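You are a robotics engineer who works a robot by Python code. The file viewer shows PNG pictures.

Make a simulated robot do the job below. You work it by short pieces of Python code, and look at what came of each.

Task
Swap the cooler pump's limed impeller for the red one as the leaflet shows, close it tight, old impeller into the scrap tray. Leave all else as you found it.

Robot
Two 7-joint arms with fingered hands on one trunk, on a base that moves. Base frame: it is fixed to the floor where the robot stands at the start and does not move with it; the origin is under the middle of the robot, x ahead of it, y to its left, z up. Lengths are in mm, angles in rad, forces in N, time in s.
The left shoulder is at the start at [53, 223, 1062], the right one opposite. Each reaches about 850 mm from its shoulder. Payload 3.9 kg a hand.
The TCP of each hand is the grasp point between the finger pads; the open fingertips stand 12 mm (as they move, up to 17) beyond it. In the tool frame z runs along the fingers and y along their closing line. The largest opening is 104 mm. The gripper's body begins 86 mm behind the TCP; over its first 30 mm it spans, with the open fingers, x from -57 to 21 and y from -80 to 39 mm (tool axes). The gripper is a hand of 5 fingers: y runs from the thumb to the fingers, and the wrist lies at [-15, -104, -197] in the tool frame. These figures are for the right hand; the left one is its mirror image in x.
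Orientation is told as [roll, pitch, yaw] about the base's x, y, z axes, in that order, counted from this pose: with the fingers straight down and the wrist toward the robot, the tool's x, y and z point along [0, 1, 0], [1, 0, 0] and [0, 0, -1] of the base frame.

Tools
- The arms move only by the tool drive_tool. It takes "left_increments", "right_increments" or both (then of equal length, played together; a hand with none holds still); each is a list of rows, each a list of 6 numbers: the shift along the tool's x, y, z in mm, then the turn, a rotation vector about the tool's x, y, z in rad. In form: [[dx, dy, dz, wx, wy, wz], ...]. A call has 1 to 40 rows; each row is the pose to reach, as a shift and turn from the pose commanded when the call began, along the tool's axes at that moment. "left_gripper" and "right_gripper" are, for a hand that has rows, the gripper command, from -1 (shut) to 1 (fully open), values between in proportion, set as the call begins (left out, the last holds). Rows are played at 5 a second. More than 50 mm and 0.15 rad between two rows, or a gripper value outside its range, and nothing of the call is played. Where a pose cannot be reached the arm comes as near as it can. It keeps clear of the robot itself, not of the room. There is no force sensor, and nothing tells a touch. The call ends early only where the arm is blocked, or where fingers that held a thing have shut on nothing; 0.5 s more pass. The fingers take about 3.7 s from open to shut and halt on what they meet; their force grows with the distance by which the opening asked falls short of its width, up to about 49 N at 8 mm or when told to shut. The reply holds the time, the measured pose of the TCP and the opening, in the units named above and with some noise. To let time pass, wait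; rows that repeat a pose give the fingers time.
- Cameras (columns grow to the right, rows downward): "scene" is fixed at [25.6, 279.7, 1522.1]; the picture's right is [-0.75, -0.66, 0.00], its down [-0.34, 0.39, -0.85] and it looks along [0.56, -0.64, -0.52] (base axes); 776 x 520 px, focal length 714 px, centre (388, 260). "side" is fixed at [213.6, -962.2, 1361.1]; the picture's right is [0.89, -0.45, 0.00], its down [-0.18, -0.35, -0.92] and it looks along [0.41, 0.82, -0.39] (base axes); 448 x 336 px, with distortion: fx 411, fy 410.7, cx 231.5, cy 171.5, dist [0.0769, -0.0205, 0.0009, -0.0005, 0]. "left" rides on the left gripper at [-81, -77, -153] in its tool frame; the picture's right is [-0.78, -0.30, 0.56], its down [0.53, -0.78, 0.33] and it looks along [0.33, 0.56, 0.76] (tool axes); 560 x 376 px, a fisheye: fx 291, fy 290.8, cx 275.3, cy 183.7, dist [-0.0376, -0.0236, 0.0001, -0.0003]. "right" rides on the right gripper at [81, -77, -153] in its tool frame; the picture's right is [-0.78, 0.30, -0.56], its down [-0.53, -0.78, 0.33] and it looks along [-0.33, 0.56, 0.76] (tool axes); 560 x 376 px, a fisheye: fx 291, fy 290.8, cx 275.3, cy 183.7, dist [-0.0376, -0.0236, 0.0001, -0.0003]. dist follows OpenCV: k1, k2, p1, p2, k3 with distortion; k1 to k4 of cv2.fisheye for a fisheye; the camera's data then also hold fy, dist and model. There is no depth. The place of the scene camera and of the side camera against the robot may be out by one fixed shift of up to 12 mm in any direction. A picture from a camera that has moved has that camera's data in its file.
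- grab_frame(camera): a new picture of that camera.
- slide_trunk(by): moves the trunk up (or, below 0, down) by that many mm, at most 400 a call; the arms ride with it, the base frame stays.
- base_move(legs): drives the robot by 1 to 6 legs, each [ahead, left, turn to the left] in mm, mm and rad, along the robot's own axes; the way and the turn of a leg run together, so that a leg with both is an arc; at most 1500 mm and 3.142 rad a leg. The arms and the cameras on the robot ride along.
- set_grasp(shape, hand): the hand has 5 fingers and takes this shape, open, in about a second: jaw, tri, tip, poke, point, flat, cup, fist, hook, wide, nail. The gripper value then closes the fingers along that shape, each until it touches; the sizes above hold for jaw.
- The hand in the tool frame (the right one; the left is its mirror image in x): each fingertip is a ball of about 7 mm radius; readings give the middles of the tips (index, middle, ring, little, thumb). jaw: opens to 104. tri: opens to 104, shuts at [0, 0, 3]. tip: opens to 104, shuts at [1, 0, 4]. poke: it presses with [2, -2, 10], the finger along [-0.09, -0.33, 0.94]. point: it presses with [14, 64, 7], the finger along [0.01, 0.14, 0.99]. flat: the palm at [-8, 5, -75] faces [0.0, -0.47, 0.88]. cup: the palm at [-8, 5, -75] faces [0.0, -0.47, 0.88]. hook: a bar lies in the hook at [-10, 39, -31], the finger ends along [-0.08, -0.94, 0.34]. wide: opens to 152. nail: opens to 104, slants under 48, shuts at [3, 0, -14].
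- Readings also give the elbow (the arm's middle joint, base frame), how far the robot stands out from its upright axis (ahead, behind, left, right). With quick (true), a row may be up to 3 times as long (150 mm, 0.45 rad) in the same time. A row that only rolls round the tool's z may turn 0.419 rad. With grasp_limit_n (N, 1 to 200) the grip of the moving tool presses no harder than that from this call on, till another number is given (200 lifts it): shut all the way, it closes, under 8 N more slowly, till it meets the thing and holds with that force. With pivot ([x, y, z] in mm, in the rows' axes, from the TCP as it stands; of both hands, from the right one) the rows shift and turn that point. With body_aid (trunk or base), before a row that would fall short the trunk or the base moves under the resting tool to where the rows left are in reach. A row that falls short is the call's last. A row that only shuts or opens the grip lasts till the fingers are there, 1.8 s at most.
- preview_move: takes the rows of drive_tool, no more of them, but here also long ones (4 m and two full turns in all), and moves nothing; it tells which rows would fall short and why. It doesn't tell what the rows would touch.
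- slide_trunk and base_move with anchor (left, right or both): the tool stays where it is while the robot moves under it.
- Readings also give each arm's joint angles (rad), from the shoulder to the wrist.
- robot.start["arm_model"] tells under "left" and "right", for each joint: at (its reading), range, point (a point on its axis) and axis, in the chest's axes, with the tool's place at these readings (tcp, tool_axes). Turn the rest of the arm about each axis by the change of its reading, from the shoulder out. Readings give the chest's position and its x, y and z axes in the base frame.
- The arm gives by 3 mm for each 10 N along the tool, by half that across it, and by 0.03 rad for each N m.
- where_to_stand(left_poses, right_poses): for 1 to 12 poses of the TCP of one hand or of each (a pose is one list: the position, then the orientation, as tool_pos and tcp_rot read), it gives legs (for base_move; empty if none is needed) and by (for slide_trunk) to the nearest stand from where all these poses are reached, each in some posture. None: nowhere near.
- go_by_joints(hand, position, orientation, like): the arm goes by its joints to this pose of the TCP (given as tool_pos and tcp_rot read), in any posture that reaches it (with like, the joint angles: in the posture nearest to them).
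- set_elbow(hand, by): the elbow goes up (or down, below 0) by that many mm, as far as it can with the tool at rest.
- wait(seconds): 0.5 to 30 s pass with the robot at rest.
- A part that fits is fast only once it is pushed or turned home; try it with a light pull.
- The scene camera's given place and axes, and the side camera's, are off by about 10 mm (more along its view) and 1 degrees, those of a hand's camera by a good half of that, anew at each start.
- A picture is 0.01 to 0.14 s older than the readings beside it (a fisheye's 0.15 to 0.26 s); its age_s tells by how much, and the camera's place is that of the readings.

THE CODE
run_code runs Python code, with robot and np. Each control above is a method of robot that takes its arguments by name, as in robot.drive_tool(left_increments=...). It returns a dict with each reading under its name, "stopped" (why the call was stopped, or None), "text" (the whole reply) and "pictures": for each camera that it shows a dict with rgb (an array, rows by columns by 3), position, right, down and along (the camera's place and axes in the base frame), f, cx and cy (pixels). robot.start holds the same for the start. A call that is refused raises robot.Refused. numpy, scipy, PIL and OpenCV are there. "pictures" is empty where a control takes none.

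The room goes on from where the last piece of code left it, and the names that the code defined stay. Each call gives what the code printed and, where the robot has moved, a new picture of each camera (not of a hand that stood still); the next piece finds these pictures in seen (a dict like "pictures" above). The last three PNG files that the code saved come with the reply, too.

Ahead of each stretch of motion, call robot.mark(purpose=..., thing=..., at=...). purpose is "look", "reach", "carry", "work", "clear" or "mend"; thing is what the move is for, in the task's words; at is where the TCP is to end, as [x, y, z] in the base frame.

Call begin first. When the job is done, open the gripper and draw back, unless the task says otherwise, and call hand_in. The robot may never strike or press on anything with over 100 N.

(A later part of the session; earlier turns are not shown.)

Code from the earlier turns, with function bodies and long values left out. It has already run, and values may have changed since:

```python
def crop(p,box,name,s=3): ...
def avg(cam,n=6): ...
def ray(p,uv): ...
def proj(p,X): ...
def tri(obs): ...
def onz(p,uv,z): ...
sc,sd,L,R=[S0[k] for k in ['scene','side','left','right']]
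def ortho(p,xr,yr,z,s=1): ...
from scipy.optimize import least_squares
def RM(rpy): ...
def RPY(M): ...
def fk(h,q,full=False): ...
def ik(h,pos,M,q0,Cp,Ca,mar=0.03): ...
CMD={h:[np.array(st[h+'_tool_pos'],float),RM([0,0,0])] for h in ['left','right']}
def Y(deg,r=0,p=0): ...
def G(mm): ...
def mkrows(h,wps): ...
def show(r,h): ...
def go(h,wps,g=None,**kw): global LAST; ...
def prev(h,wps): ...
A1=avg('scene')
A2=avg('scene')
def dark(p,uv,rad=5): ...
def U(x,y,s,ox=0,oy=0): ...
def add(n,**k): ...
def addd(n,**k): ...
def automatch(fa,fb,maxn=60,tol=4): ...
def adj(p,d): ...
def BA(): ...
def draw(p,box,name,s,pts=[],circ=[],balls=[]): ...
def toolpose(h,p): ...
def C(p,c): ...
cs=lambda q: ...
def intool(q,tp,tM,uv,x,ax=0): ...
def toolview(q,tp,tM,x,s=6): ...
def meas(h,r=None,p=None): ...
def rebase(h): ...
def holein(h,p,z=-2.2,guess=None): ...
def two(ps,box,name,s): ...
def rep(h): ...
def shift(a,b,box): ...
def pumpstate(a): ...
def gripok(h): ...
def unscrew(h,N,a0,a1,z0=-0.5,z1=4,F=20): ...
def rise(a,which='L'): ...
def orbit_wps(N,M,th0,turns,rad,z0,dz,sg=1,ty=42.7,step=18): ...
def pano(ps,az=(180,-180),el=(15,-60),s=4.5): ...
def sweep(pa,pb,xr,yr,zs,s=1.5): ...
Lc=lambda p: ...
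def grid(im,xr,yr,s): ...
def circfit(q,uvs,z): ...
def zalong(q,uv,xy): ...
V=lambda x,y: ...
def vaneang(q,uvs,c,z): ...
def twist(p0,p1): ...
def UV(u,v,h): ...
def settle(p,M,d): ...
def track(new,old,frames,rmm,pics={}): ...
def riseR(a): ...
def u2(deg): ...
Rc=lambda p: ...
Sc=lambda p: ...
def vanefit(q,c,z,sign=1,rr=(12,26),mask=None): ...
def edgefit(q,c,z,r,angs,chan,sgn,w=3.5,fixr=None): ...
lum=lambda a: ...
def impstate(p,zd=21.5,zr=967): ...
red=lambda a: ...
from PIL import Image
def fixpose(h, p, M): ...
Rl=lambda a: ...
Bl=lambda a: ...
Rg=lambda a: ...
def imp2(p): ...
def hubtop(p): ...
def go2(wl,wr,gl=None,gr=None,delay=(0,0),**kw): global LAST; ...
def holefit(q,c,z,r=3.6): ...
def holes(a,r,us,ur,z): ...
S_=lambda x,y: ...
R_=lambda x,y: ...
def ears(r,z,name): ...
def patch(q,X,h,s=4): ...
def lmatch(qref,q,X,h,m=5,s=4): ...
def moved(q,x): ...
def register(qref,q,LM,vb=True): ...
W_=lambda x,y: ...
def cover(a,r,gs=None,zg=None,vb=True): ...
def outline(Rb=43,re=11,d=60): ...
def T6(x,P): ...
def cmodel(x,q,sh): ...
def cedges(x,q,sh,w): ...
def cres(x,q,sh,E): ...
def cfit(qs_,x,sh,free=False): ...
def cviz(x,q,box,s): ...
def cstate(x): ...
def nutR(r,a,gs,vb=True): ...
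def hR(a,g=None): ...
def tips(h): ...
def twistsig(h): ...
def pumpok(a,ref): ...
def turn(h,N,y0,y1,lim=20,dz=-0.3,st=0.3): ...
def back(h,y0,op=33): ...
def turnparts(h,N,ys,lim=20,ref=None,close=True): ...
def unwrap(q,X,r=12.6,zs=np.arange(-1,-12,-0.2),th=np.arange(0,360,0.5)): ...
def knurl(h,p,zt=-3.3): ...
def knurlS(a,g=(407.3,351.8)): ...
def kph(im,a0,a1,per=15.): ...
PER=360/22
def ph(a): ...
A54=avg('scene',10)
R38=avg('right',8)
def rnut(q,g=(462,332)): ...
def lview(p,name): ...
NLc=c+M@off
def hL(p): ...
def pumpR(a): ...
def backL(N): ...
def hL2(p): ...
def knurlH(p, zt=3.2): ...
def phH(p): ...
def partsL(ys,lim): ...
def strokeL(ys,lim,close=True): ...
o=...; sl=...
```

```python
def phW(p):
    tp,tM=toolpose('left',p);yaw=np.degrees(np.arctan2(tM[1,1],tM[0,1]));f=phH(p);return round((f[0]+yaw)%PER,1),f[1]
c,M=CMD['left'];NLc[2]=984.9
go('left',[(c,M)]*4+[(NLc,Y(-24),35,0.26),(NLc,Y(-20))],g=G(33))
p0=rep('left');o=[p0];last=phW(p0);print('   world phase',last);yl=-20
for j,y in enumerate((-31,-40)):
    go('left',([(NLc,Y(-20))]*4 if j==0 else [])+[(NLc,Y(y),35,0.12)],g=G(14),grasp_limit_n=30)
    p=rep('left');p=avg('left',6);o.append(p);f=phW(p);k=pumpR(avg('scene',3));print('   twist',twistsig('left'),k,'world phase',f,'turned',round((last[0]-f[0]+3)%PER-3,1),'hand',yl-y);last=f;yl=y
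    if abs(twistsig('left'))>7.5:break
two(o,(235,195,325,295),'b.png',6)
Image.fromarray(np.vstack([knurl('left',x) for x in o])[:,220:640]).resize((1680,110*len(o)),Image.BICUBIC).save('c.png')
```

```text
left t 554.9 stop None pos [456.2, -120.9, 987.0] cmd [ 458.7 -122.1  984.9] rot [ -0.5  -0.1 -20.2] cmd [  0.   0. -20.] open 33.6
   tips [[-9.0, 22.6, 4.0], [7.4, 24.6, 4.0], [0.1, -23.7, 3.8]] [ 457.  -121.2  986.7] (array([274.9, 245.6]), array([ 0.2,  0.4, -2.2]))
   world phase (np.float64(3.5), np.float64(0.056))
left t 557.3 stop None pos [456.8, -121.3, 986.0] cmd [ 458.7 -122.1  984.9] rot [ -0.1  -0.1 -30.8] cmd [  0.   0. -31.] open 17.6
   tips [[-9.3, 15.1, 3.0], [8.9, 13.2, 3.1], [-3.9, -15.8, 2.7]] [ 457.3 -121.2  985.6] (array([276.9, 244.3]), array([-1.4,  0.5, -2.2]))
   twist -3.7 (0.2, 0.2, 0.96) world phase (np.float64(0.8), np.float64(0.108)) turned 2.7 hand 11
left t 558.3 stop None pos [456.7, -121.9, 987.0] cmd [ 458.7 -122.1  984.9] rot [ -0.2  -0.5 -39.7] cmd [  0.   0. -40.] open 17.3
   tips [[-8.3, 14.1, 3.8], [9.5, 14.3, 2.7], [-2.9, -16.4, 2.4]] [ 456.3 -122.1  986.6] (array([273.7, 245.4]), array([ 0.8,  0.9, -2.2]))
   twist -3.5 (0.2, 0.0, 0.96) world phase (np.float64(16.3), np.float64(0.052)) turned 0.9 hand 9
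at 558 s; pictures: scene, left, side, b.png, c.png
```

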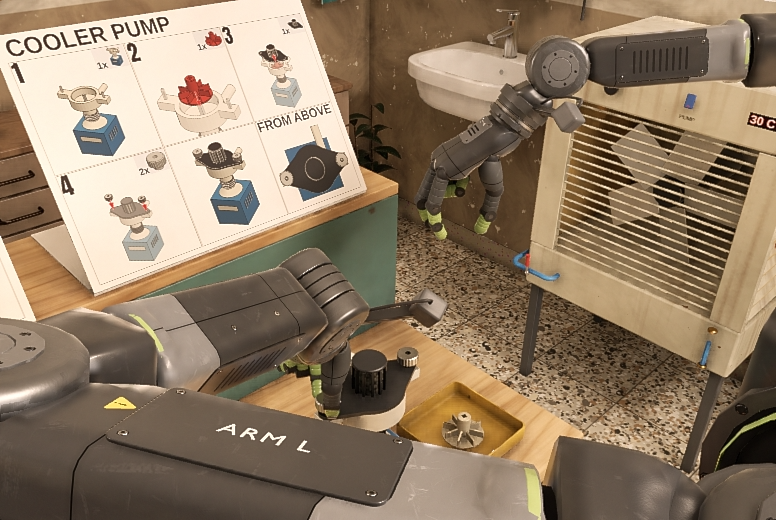

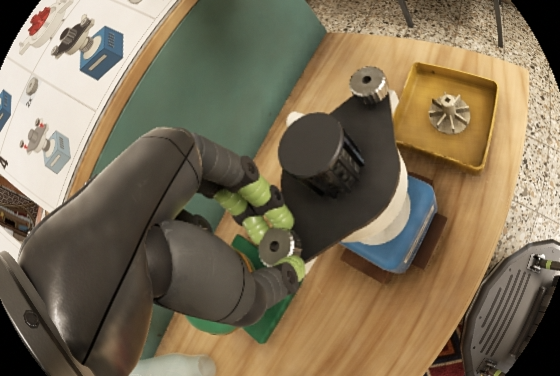

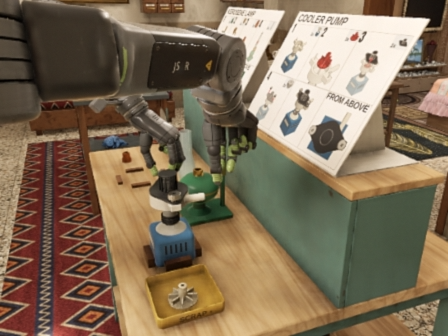

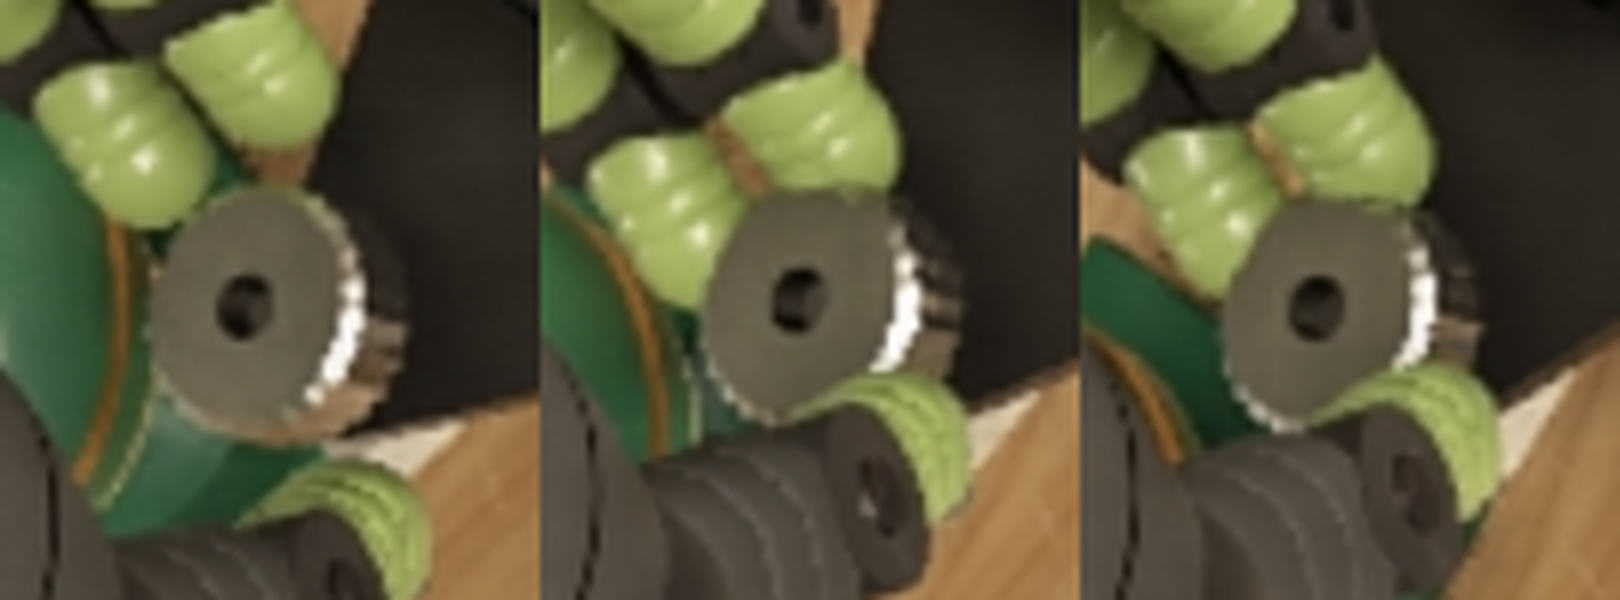

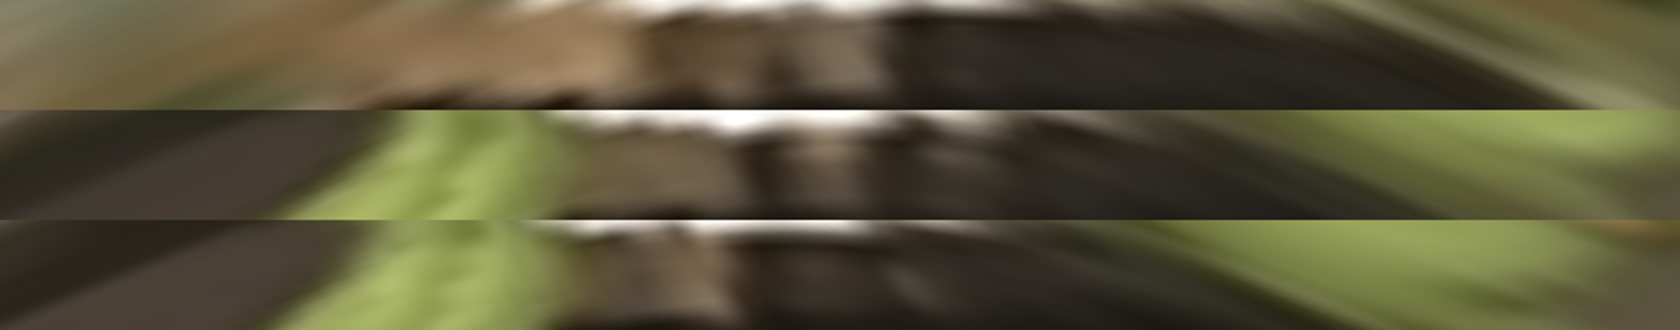

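```python
c,M=CMD['left']
robot.mark(purpose='clear',thing='left knurled nut',at=[380,150,1095])
w=[(c,M)]*5+[(c+[0,0,10],M),(c+[-2,4,34],M),([435,-55,1065],Y(-40),36),([392,110,1093],Y(-42),42),([380,150,1095],Y(-42),25)]
prev('left',w)
go('left',w,g=G(42))
AF=avg('scene',12);BF=avg('side',8);RF=avg('right',6);LF=avg('left',6)
two([sc,AF],(300,335,445,520),'a.png',6)
def rel(a):
    l=dark(a,(327,398.4),4);r=dark(a,(407,351.8),4);return np.round(l,2),np.round(r,2)
print('start',rel(sc),'now',rel(AF));pumpstate(AF)
print('nutL',shift(sc,AF,(316,391,340,412)),'nutR',shift(sc,AF,(396,345,418,364)),'knob',shift(sc,AF,(352,350,390,392)),'housing',shift(sc,AF,(350,420,405,440)))
Image.fromarray(np.vstack([sc['rgb'],AF['rgb']])).resize((1164,1560),Image.LANCZOS).save('b.png')
```

```text
every row is in reach
left fingertips at the last pose, as now bent (base frame): [[384.0, 135.0, 1092.0], [395.0, 148.0, 1092.0], [392.0, 173.0, 1161.0], [399.0, 183.0, 1165.0], [364.0, 160.0, 1093.0]]
left t 563.2 stop None pos [378.3, 150.5, 1095.8] cmd [ 380.  150. 1095.] rot [  0.1  -0.4 -42. ] cmd [  0.   0. -42.] open 43.0
start (array([327.93, 398.31]), array([406.66, 351.48])) now (array([326.55, 397.35]), array([407.65, 352.21]))
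   pump: lugL (-1.2, -0.4, 0.85) lugR (0.2, 1.2, 0.96) label (-0.4, 0.2, 0.93)
nutL (-1.2, -0.8, 0.81) nutR (0.4, 1.0, 0.82) knob (0.0, 0.0, 0.95) housing (0.0, 0.0, 0.98)
at 563 s; pictures: scene, left, side, a.png, b.png
```

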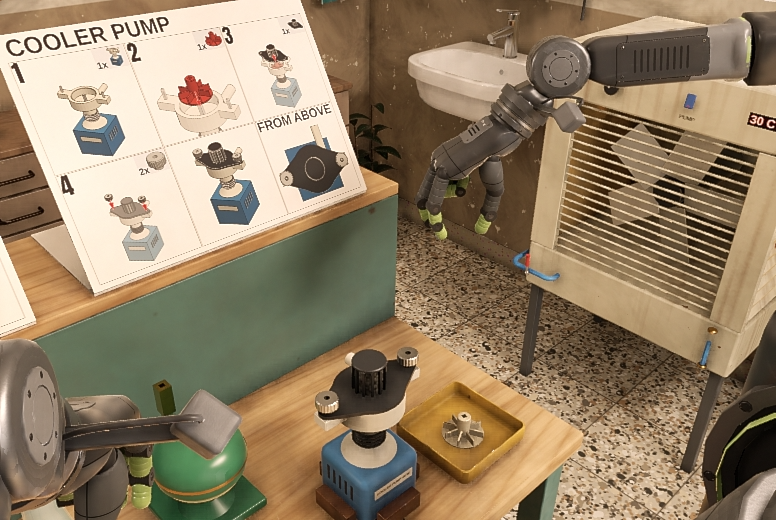

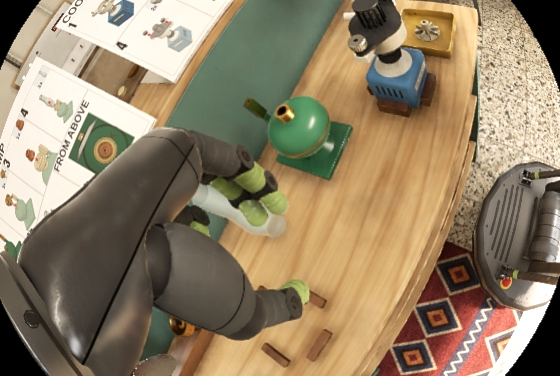

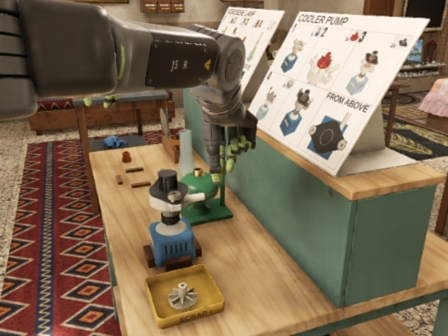

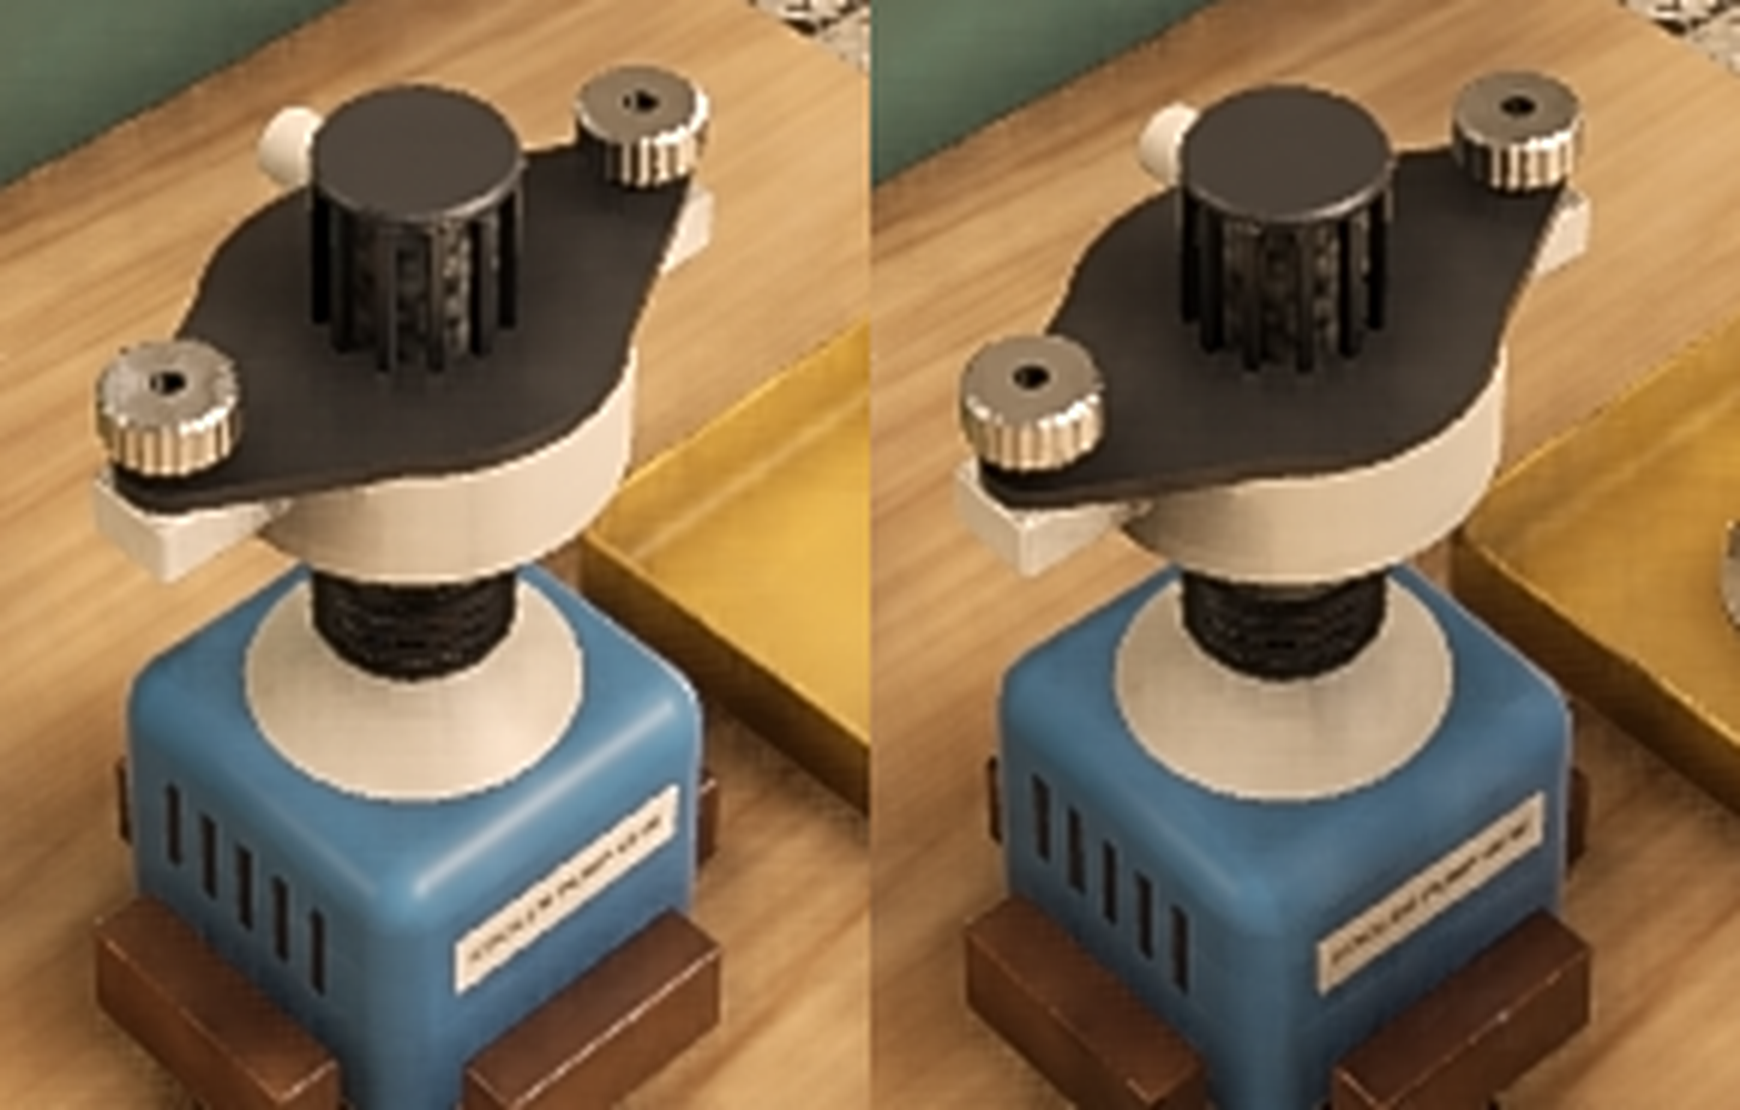

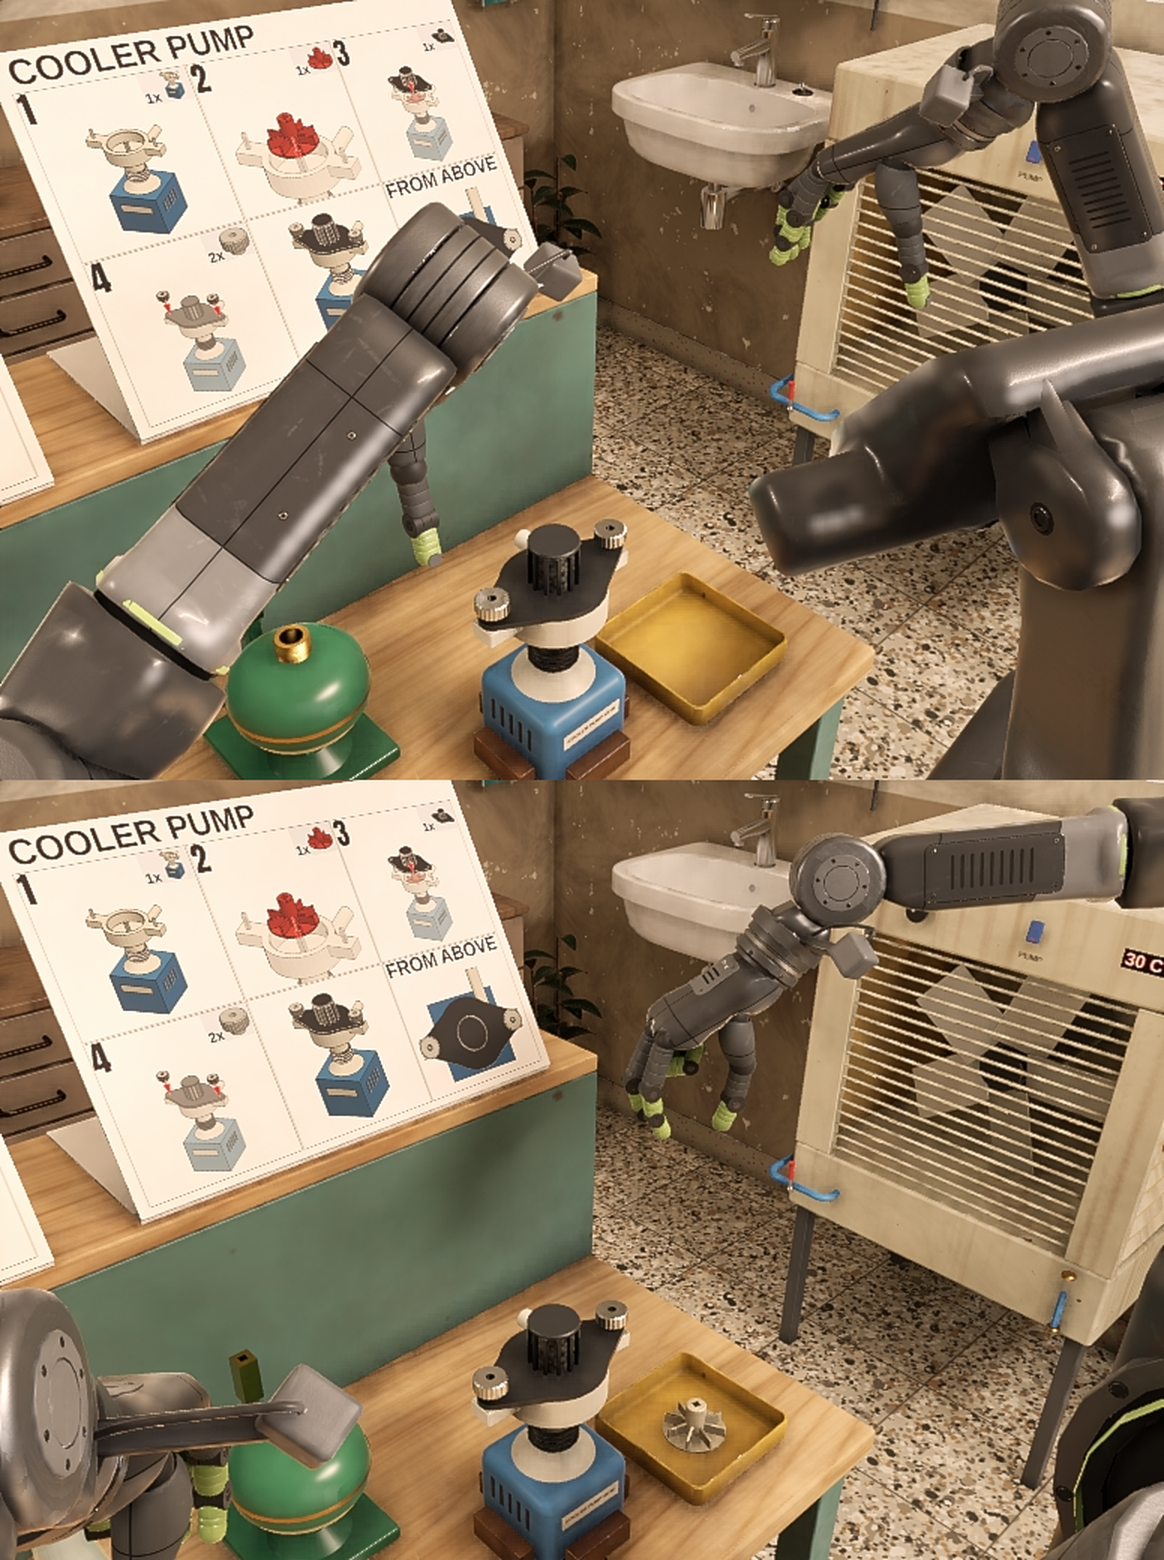

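```python
lL=shift(sc,AF,(315,421,330,434));lR=shift(sc,AF,(411,368,421,381))
(a0_,b0_),(a1_,b1_)=rel(sc),rel(AF)
print(lL,lR,'left nut over its start height, mm',round((a0_[1]-a1_[1]+lL[1])/0.69,2),'right',round((b0_[1]-b1_[1]+lR[1])/0.66,2))
print('right knurl phase',ph(A54),ph(AF))
s0=robot.start['pictures']['side']
Image.fromarray(np.hstack([s0['rgb'][110:,60:330],BF['rgb'][110:,60:330]])).resize((1620,678),Image.LANCZOS).save('a.png')
```

```text
(-2.0, -0.4, 0.8) (0.4, 1.0, 0.95) left nut over its start height, mm 0.81 right 0.41
right knurl phase (np.float64(13.1), np.float64(0.193)) (np.float64(12.3), np.float64(0.185))
at 563 s; pictures: a.png
```

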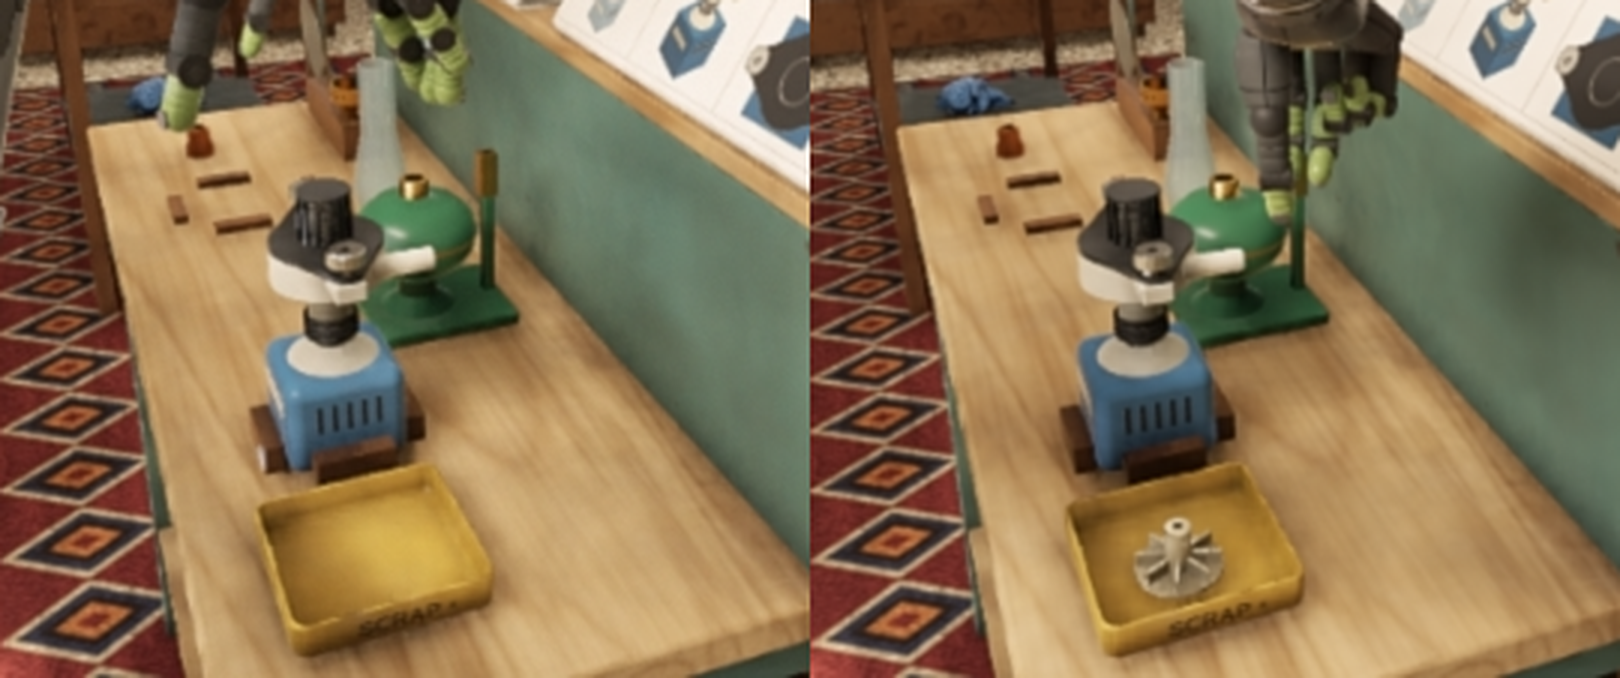

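```python
def geo(a):
    q=Sc(a);f=lambda im:im[...,0]-im[...,2]
    X=onz(q,(368.8,446),880);d=edgefit(q,X,880,35,np.r_[20:250:3],f,-1,w=4)
    L_=onz(q,dark(a,(327,398),4),989.3)[:2];R_2=onz(q,dark(a,(407,351.8),4),989.3)[:2]
    return d,L_,R_2
from numpy.linalg import norm
def onzf(q,uv,z):
    o,d=ray(q,uv);return o+d*(z-o[2])/d[2]
ref=None
for n in ('sc','A1','A2','AF'):
    a=globals()[n];q=Sc(a);d,_,_=geo(a);uL=dark(a,(327,398),4);uR=dark(a,(407,351.8),4)
    XL=onzf(q,uL,989.3)[:2];XR=onzf(q,uR,989.3)[:2]
    if ref is None: ref=((XL+XR)/2-d[0],norm(XL-XR)/2)
    c0=d[0]+ref[0]
    s=least_squares(lambda x:np.r_[np.ravel(proj(q,np.r_[c0+ref[1]*np.array([np.sin(x[0]),np.cos(x[0])]),989.3+x[1]]))-uL,np.ravel(proj(q,np.r_[c0-ref[1]*np.array([np.sin(x[0]),np.cos(x[0])]),989.3+x[2]]))-uR],[0.1,0,0])
    print(n,d,np.round(uL,2),np.round(uR,2),'turn',np.degrees(s.x[0]).round(2),'dz L,R',s.x[1:].round(2),'res',s.fun.round(2))
two([sc,A1,A2,AF],(308,385,348,438),'a.png',12)
```

```text
sc (array([ 447.07, -177.71]), 33.94, 0.13) [327.93 398.31] [406.66 351.48] turn 5.2 dz L,R [-0.07 -0.06] res [-0.  0. -0. -0.]
A1 (array([ 447.06, -177.71]), 33.95, 0.13) [327.93 398.3 ] [406.67 351.48] turn 5.2 dz L,R [-0.06 -0.04] res [-0.  0. -0. -0.]
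A2 (array([ 447.12, -177.77]), 33.95, 0.13) [327.92 398.3 ] [406.67 351.48] turn 5.22 dz L,R [-0.15 -0.11] res [-0.  0. -0. -0.]
AF (array([ 447.12, -177.75]), 33.95, 0.11) [326.55 397.35] [407.65 352.21] turn 7.13 dz L,R [-0.11  0.  ] res [ 0.2  -0.01  0.18  0.01]
at 563 s; pictures: a.png
```

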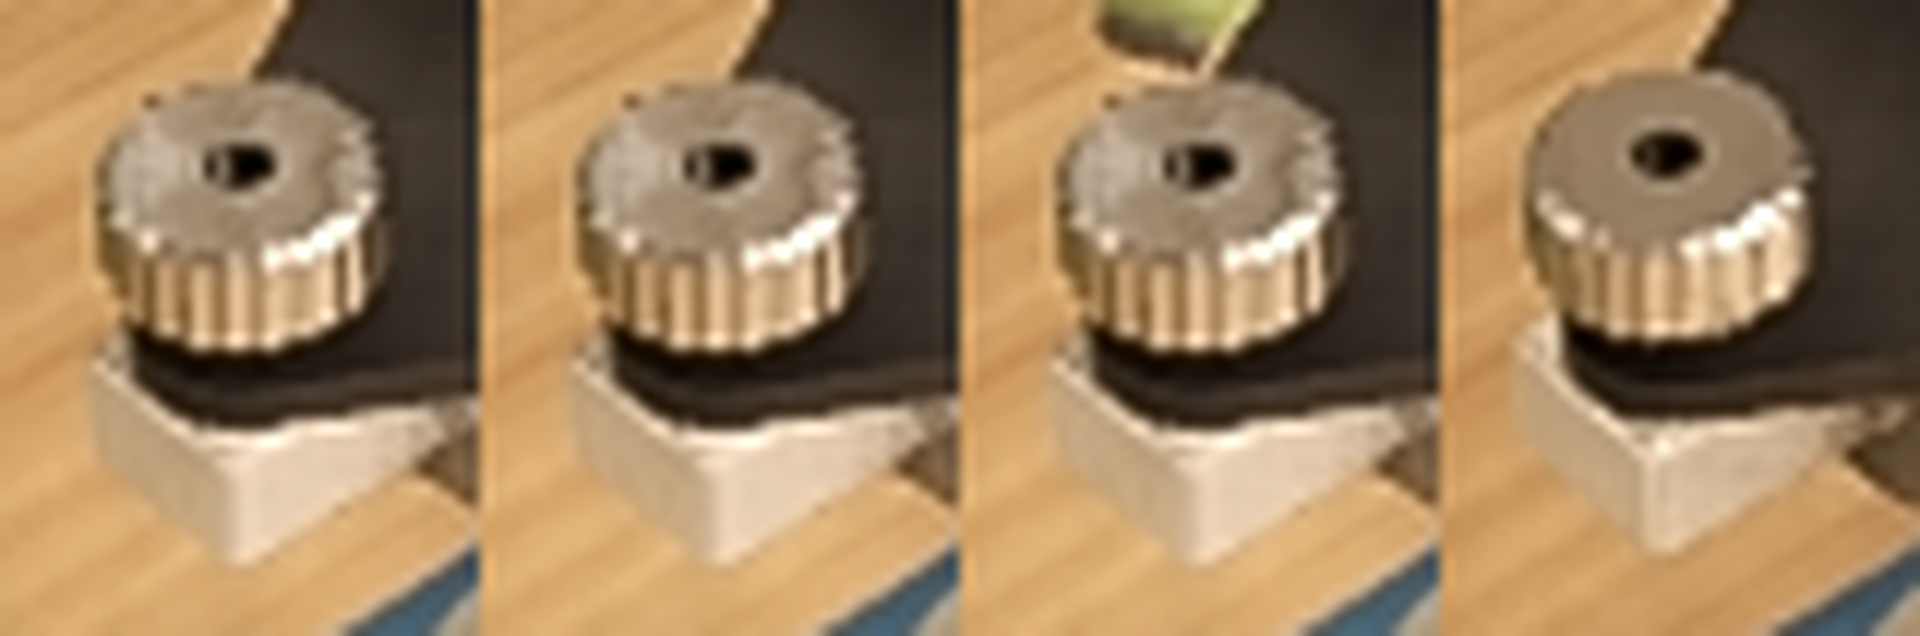

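Request:
hand_in()

```text
Handed in.
```

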